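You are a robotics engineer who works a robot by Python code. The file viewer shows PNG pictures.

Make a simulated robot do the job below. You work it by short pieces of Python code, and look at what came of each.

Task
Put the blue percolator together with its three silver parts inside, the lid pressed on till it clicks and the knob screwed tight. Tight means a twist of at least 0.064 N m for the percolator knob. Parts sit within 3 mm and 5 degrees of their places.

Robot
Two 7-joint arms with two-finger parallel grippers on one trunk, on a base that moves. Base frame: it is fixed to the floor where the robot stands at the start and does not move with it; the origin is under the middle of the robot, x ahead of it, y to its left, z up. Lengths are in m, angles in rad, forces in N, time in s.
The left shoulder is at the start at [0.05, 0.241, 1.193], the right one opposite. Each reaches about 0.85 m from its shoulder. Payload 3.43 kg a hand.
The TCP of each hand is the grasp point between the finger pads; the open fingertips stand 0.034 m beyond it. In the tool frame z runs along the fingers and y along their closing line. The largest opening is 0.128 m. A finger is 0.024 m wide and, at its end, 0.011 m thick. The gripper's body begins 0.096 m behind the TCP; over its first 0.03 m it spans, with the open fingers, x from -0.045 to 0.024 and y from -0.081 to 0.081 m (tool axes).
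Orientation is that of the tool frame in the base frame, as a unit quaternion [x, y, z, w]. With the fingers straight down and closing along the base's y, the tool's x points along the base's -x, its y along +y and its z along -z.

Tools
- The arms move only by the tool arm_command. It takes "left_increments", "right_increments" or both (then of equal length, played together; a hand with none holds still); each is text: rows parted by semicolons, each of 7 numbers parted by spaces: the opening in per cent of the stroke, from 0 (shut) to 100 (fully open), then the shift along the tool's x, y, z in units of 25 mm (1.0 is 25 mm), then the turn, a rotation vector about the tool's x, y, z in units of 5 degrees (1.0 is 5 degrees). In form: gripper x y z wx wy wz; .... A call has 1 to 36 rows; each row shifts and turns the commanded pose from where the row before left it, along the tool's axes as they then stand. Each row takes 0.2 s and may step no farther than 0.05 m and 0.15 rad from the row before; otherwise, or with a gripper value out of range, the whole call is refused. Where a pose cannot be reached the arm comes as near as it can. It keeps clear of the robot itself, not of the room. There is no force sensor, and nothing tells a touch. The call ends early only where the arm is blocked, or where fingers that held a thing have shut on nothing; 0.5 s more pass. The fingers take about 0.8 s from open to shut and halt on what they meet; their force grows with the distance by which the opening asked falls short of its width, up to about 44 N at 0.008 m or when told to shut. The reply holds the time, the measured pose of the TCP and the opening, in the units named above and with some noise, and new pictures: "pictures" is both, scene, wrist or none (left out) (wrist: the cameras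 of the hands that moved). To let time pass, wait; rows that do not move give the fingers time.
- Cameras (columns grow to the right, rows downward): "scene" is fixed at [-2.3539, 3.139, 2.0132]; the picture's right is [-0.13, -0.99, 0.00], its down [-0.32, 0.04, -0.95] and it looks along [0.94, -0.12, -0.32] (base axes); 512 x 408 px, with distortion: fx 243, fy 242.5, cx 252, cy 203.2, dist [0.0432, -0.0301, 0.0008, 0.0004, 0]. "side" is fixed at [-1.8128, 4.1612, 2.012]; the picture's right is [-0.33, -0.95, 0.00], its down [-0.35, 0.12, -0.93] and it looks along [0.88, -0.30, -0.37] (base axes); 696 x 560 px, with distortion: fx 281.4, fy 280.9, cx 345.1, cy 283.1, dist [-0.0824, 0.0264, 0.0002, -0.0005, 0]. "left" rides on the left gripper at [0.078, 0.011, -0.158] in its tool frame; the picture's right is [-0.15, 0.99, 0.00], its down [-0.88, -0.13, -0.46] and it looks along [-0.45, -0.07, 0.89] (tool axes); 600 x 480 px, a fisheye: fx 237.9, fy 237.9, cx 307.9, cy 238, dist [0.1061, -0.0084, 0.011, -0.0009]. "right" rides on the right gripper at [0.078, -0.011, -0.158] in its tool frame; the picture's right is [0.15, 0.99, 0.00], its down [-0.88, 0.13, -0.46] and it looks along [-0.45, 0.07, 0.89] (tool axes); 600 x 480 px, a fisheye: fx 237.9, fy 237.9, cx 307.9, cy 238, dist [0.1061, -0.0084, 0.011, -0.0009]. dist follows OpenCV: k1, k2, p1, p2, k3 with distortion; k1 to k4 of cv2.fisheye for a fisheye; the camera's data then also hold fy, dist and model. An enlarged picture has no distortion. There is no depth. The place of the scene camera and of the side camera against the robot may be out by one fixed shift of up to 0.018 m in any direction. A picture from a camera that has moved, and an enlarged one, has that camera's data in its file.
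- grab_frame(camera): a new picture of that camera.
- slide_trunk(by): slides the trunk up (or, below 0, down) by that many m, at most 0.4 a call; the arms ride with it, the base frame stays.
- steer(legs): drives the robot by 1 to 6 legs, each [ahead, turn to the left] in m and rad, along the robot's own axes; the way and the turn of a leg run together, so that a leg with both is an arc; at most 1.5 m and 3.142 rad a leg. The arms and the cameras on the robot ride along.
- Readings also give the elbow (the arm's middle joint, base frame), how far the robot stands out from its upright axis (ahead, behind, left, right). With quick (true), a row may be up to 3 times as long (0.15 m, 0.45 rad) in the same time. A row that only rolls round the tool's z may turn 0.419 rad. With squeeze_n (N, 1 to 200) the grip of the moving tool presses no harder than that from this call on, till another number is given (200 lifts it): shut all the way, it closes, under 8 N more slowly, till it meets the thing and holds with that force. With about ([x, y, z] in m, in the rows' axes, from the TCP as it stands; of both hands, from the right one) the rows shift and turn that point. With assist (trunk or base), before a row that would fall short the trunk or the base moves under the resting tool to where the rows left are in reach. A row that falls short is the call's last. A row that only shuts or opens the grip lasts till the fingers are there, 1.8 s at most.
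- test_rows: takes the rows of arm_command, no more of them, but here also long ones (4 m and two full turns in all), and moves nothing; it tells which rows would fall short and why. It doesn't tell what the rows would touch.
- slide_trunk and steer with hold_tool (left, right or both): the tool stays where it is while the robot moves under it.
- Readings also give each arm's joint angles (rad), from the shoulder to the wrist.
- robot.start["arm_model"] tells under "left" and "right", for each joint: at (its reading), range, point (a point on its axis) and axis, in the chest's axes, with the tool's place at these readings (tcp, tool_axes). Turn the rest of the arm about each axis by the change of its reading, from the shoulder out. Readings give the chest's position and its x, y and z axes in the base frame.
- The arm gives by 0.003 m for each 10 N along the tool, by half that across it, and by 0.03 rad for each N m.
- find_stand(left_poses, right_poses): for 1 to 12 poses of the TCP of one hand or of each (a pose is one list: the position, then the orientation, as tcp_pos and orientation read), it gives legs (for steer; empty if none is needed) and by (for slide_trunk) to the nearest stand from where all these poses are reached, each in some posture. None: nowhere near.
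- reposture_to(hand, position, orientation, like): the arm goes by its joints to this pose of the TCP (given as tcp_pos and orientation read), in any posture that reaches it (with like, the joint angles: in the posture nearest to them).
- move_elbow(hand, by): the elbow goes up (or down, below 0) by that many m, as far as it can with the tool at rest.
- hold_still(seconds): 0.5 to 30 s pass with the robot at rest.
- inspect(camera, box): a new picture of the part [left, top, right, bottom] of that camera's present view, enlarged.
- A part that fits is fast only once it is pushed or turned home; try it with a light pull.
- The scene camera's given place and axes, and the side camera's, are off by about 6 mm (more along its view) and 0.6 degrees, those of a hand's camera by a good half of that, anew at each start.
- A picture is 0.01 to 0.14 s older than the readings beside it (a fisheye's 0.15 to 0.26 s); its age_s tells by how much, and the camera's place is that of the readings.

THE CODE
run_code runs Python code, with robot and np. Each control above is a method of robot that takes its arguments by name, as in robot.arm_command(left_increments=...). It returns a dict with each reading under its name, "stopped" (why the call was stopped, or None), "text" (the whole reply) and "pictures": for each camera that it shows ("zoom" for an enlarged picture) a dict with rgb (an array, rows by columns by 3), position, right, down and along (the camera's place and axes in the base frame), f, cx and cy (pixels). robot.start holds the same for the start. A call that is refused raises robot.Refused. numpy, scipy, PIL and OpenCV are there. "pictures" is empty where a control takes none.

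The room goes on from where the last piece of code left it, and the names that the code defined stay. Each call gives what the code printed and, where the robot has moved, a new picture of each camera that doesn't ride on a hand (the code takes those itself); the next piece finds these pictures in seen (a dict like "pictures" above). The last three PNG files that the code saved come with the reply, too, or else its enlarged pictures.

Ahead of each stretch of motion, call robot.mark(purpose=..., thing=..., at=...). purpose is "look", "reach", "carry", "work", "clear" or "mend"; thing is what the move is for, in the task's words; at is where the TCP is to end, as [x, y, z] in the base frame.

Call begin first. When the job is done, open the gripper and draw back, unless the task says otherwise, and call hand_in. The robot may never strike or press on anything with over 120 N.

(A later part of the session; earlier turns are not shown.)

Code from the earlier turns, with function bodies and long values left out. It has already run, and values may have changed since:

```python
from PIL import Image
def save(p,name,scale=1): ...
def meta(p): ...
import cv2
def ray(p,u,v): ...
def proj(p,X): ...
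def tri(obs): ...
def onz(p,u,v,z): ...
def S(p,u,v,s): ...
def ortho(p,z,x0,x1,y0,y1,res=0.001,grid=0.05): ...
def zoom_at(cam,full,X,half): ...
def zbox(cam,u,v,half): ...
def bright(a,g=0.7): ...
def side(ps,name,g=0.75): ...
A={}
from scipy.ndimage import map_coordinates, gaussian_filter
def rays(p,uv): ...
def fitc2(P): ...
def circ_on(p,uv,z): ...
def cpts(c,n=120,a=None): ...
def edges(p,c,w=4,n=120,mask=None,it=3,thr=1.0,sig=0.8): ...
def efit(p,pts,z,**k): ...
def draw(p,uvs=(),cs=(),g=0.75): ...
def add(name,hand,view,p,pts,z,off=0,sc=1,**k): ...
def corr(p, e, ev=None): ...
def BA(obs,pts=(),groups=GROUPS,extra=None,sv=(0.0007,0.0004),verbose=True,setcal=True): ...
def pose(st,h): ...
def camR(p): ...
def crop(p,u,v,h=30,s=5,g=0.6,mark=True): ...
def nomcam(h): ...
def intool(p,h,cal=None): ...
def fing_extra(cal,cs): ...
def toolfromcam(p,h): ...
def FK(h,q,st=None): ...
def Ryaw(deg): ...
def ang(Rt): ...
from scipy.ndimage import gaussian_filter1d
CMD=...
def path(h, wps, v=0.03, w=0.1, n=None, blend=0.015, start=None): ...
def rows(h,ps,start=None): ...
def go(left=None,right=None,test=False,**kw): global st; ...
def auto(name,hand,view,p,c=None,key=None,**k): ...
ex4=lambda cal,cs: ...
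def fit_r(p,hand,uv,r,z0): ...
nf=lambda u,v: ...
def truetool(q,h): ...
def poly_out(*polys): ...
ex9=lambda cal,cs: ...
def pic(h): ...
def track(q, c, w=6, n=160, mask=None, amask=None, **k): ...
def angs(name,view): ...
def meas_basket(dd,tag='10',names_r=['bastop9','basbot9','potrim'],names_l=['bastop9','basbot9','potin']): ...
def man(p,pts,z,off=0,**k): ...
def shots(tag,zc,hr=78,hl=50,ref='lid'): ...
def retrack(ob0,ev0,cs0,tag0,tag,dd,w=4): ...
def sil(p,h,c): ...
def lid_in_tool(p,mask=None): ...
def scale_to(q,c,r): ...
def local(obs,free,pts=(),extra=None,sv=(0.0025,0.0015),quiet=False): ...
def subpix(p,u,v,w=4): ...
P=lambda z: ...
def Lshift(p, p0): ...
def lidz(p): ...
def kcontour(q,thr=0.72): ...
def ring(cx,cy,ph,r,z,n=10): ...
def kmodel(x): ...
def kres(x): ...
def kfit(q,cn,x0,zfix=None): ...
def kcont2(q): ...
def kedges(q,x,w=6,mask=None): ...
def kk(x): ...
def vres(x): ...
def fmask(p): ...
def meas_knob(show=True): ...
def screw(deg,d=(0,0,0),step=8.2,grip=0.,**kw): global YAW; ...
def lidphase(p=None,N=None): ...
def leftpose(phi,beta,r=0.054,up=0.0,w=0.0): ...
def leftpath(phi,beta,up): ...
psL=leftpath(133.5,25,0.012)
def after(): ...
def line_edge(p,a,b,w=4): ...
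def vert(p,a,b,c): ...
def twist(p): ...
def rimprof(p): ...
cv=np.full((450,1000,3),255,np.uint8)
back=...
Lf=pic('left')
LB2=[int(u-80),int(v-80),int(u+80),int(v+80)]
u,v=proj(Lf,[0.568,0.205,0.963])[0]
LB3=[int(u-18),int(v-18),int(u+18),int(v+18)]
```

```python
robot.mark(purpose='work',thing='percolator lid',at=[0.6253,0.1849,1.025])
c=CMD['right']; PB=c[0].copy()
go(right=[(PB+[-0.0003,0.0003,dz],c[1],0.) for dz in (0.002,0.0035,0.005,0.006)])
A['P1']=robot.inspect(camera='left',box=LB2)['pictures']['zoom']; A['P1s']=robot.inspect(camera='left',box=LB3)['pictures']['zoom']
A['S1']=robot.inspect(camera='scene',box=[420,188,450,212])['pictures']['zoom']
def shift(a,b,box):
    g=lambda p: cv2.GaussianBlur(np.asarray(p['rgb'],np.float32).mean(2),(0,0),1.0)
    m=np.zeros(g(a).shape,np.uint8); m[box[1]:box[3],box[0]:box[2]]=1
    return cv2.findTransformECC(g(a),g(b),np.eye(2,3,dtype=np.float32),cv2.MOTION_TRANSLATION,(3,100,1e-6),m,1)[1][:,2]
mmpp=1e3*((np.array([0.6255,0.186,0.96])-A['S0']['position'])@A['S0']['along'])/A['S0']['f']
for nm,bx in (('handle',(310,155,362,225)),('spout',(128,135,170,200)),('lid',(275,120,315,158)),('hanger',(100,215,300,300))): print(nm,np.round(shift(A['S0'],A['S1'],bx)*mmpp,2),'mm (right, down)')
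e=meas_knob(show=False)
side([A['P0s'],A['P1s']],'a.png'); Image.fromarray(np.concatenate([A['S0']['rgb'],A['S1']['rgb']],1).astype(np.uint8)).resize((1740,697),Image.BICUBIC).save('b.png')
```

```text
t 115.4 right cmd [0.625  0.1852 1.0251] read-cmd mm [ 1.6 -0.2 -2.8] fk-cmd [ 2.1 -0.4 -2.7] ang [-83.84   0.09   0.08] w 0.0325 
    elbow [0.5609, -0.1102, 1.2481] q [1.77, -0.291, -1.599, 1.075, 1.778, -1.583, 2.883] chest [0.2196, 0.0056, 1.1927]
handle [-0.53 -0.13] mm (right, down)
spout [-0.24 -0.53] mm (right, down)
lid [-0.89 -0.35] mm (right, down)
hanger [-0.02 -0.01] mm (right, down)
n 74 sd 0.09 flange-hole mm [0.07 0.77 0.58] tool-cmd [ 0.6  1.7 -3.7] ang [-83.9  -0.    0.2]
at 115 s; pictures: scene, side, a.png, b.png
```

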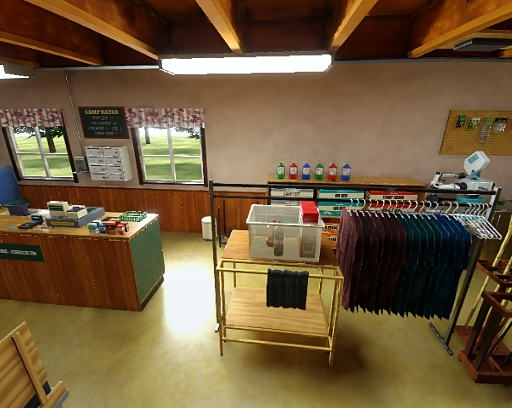

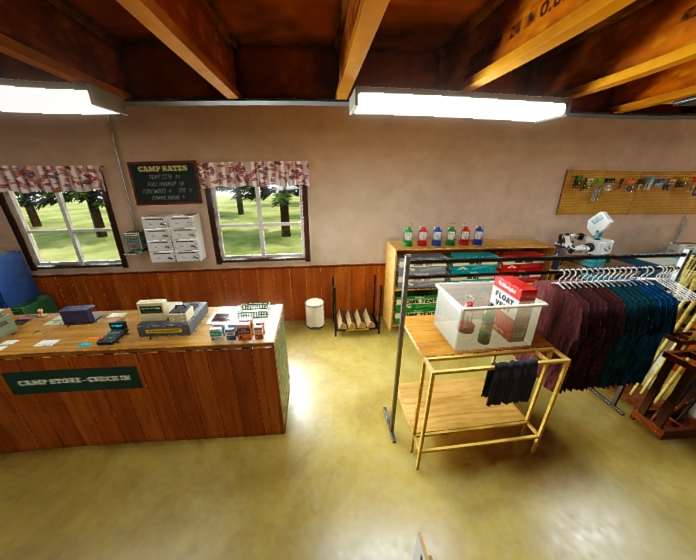

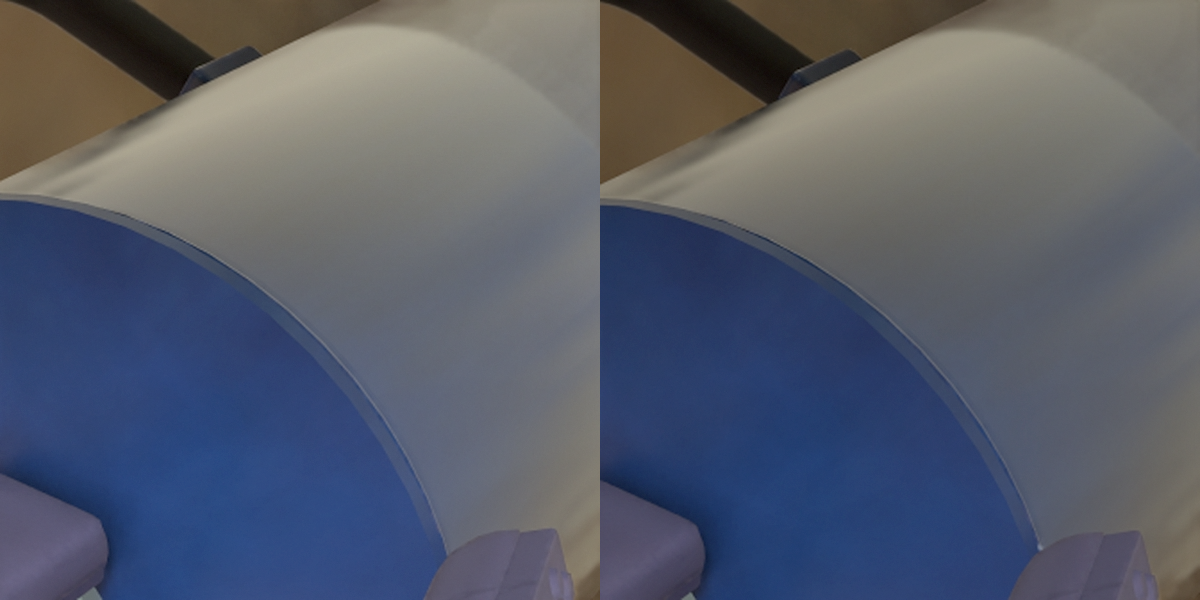

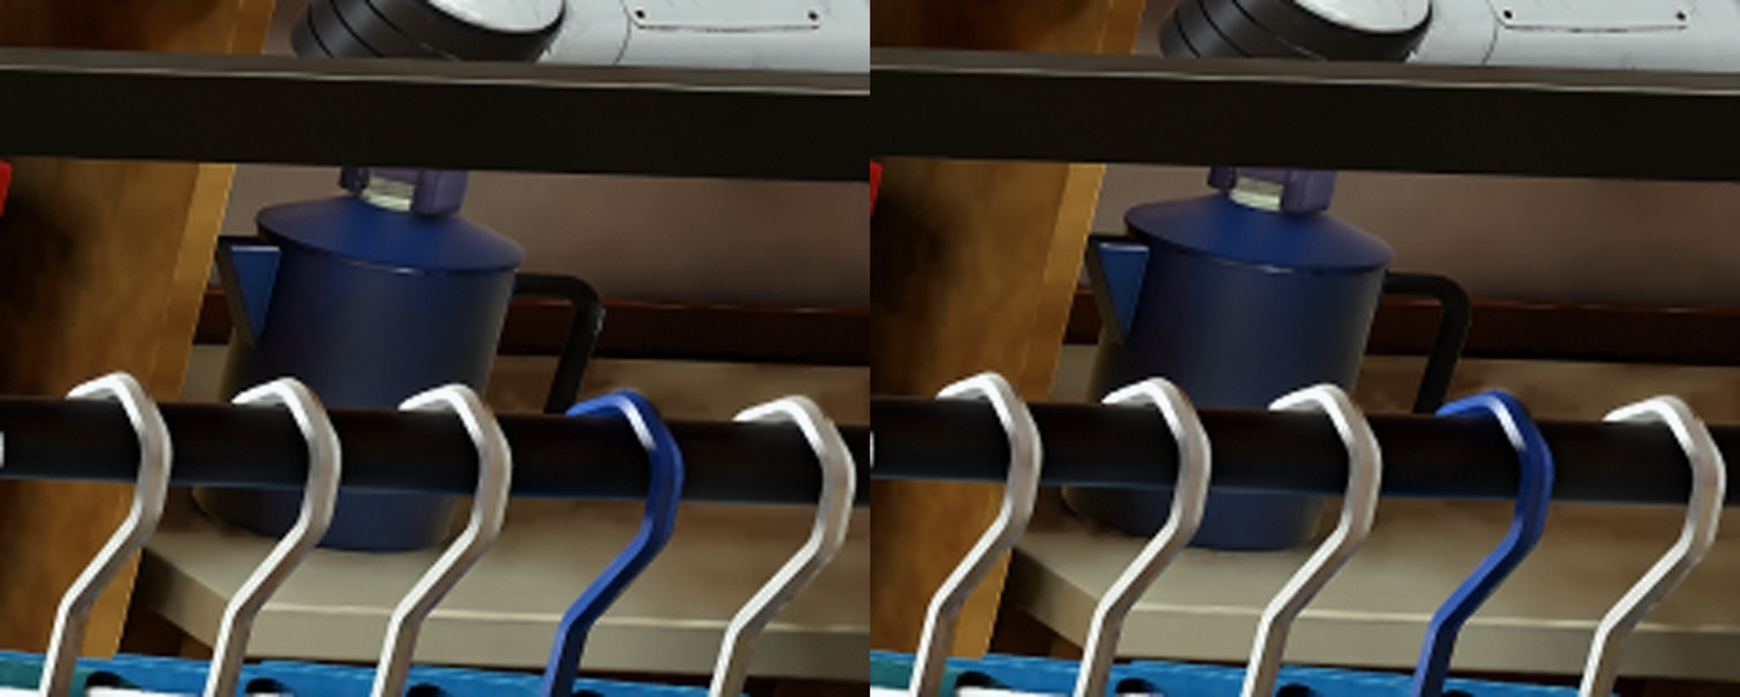

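```python
c=CMD['right']; p1=PB+[0,0,0.0022]; s0=[p1,c[1],45.]
ps=[(PB+[-0.0002,0.0002,0.004],c[1],0.),(p1,c[1],0.),tuple(s0)]+path('right',[(p1+[0,0,0.06],None,None),([0.612,-0.05,1.12],Ryaw(-60),100)],v=0.035,start=s0)
go(right=ps,test=True)
robot.mark(purpose='clear',thing='percolator knob',at=[0.612,-0.05,1.12])
go(right=ps)
Lf=pic('left');Rf=pic('right')
A['F1']=zoom_at('left',Lf,[0.6255,0.1863,0.96],62); A['F2']=zoom_at('right',Rf,[0.6255,0.1863,0.96],70); A['F3']=zoom_at('left',Lf,[0.6255,0.1863,0.99],18)
A['S2']=robot.inspect(camera='scene',box=[420,188,450,212])['pictures']['zoom']
side([A['F1'],A['F2'],A['F3']],'a.png'); save(A['S2'],'b.png',2); side([Lf,Rf],'c.png',1.0)
for nm,bx in (('handle',(310,155,362,225)),('spout',(128,135,170,200)),('lid',(285,130,315,158))): print(nm,np.round(shift(A['S0'],A['S2'],bx)*mmpp,2))
```

```text
every row is in reach
t 119.5 right cmd [ 0.612 -0.05   1.12 ] read-cmd mm [0.  0.7 1.9] fk-cmd [-0.5  1.3  2. ] ang [-60.    -0.02   0.26] w 0.1278 
    elbow [0.555, -0.3399, 1.2876] q [1.901, 0.457, -1.424, 1.796, 1.932, -1.777, 2.501] chest [0.2191, 0.0054, 1.1929]
handle [-2.77 -0.45]
spout [-2.37 -0.16]
lid [-2.44  0.09]
at 120 s; pictures: scene, side, a.png, b.png, c.png
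```

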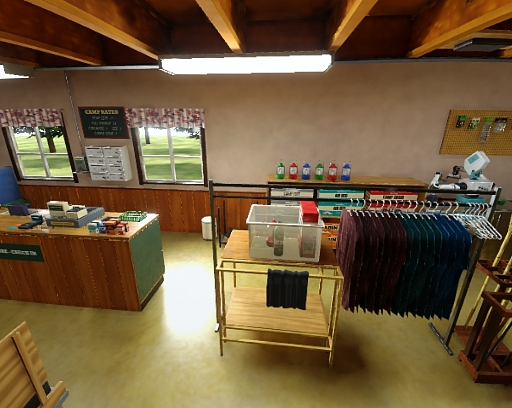

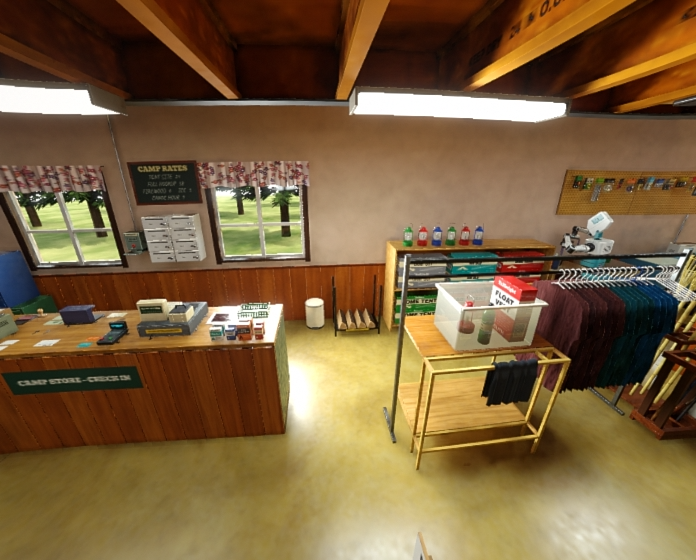

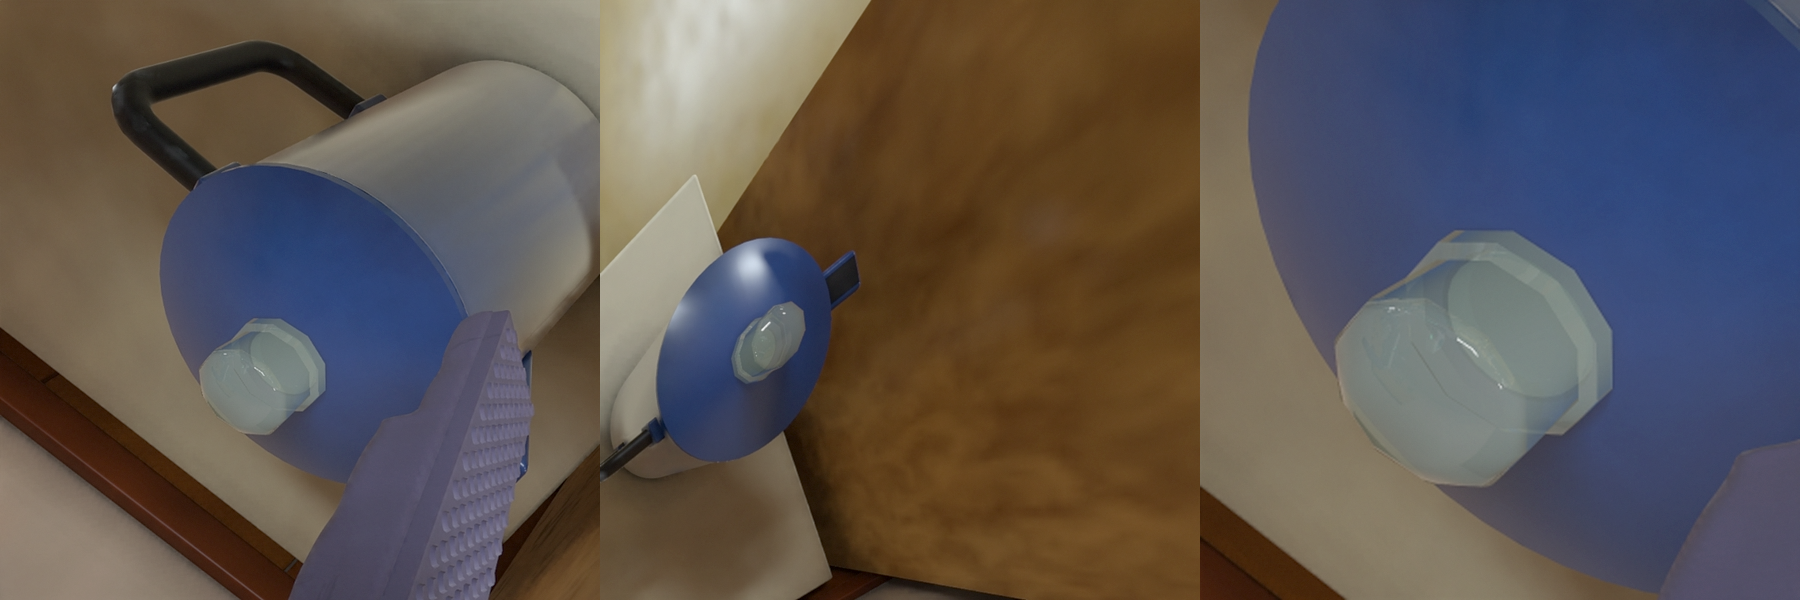

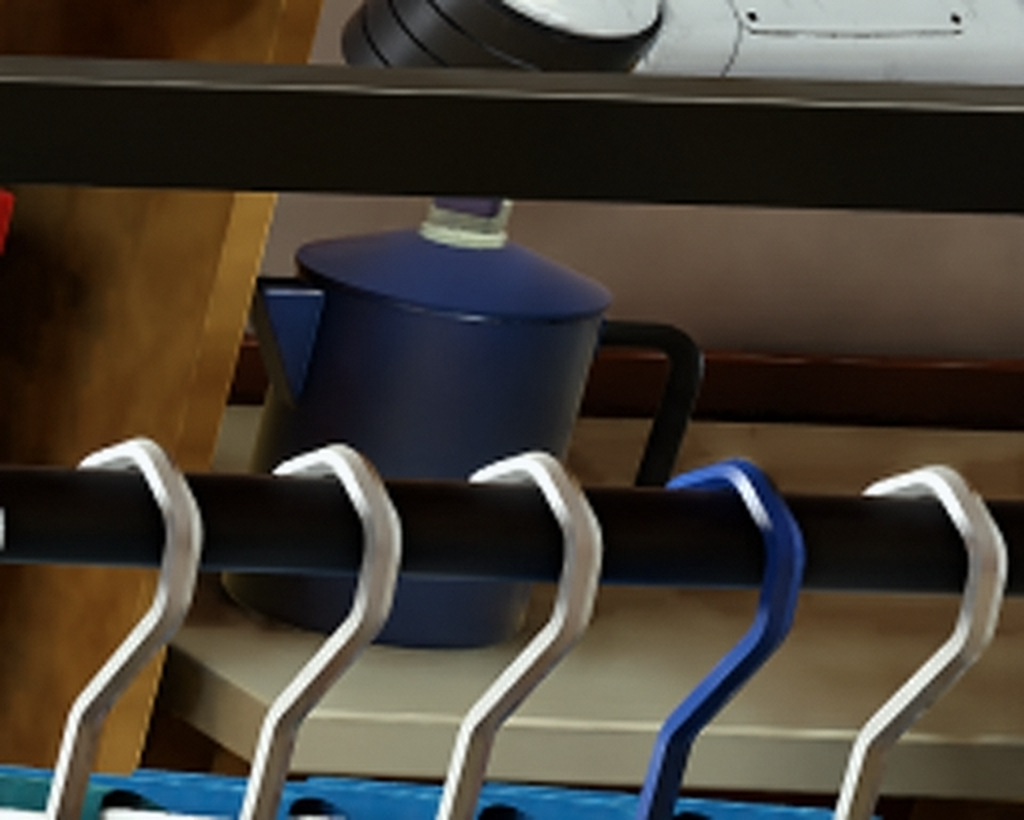

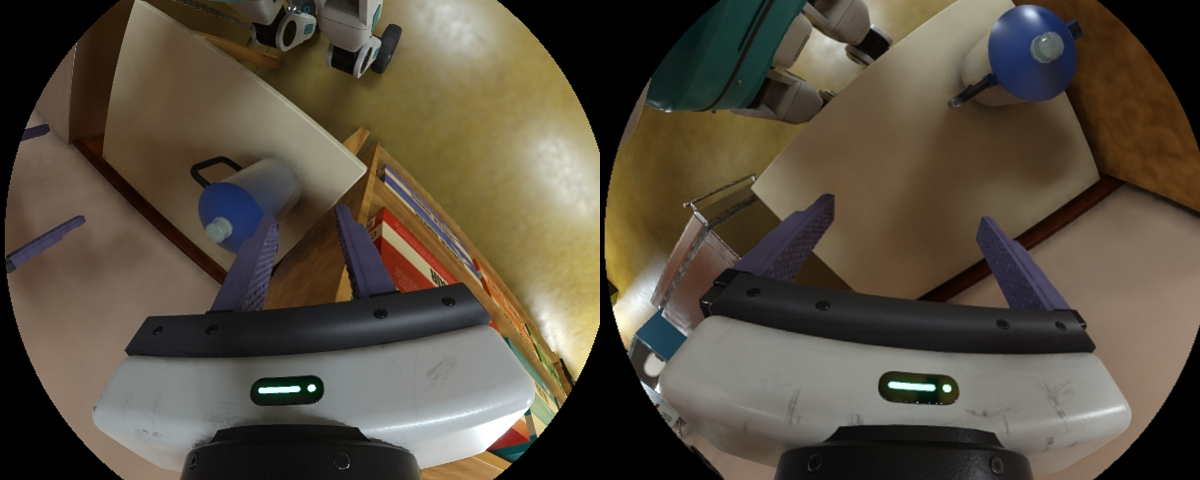

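Request:
hand_in()

```text
Handed in.
```

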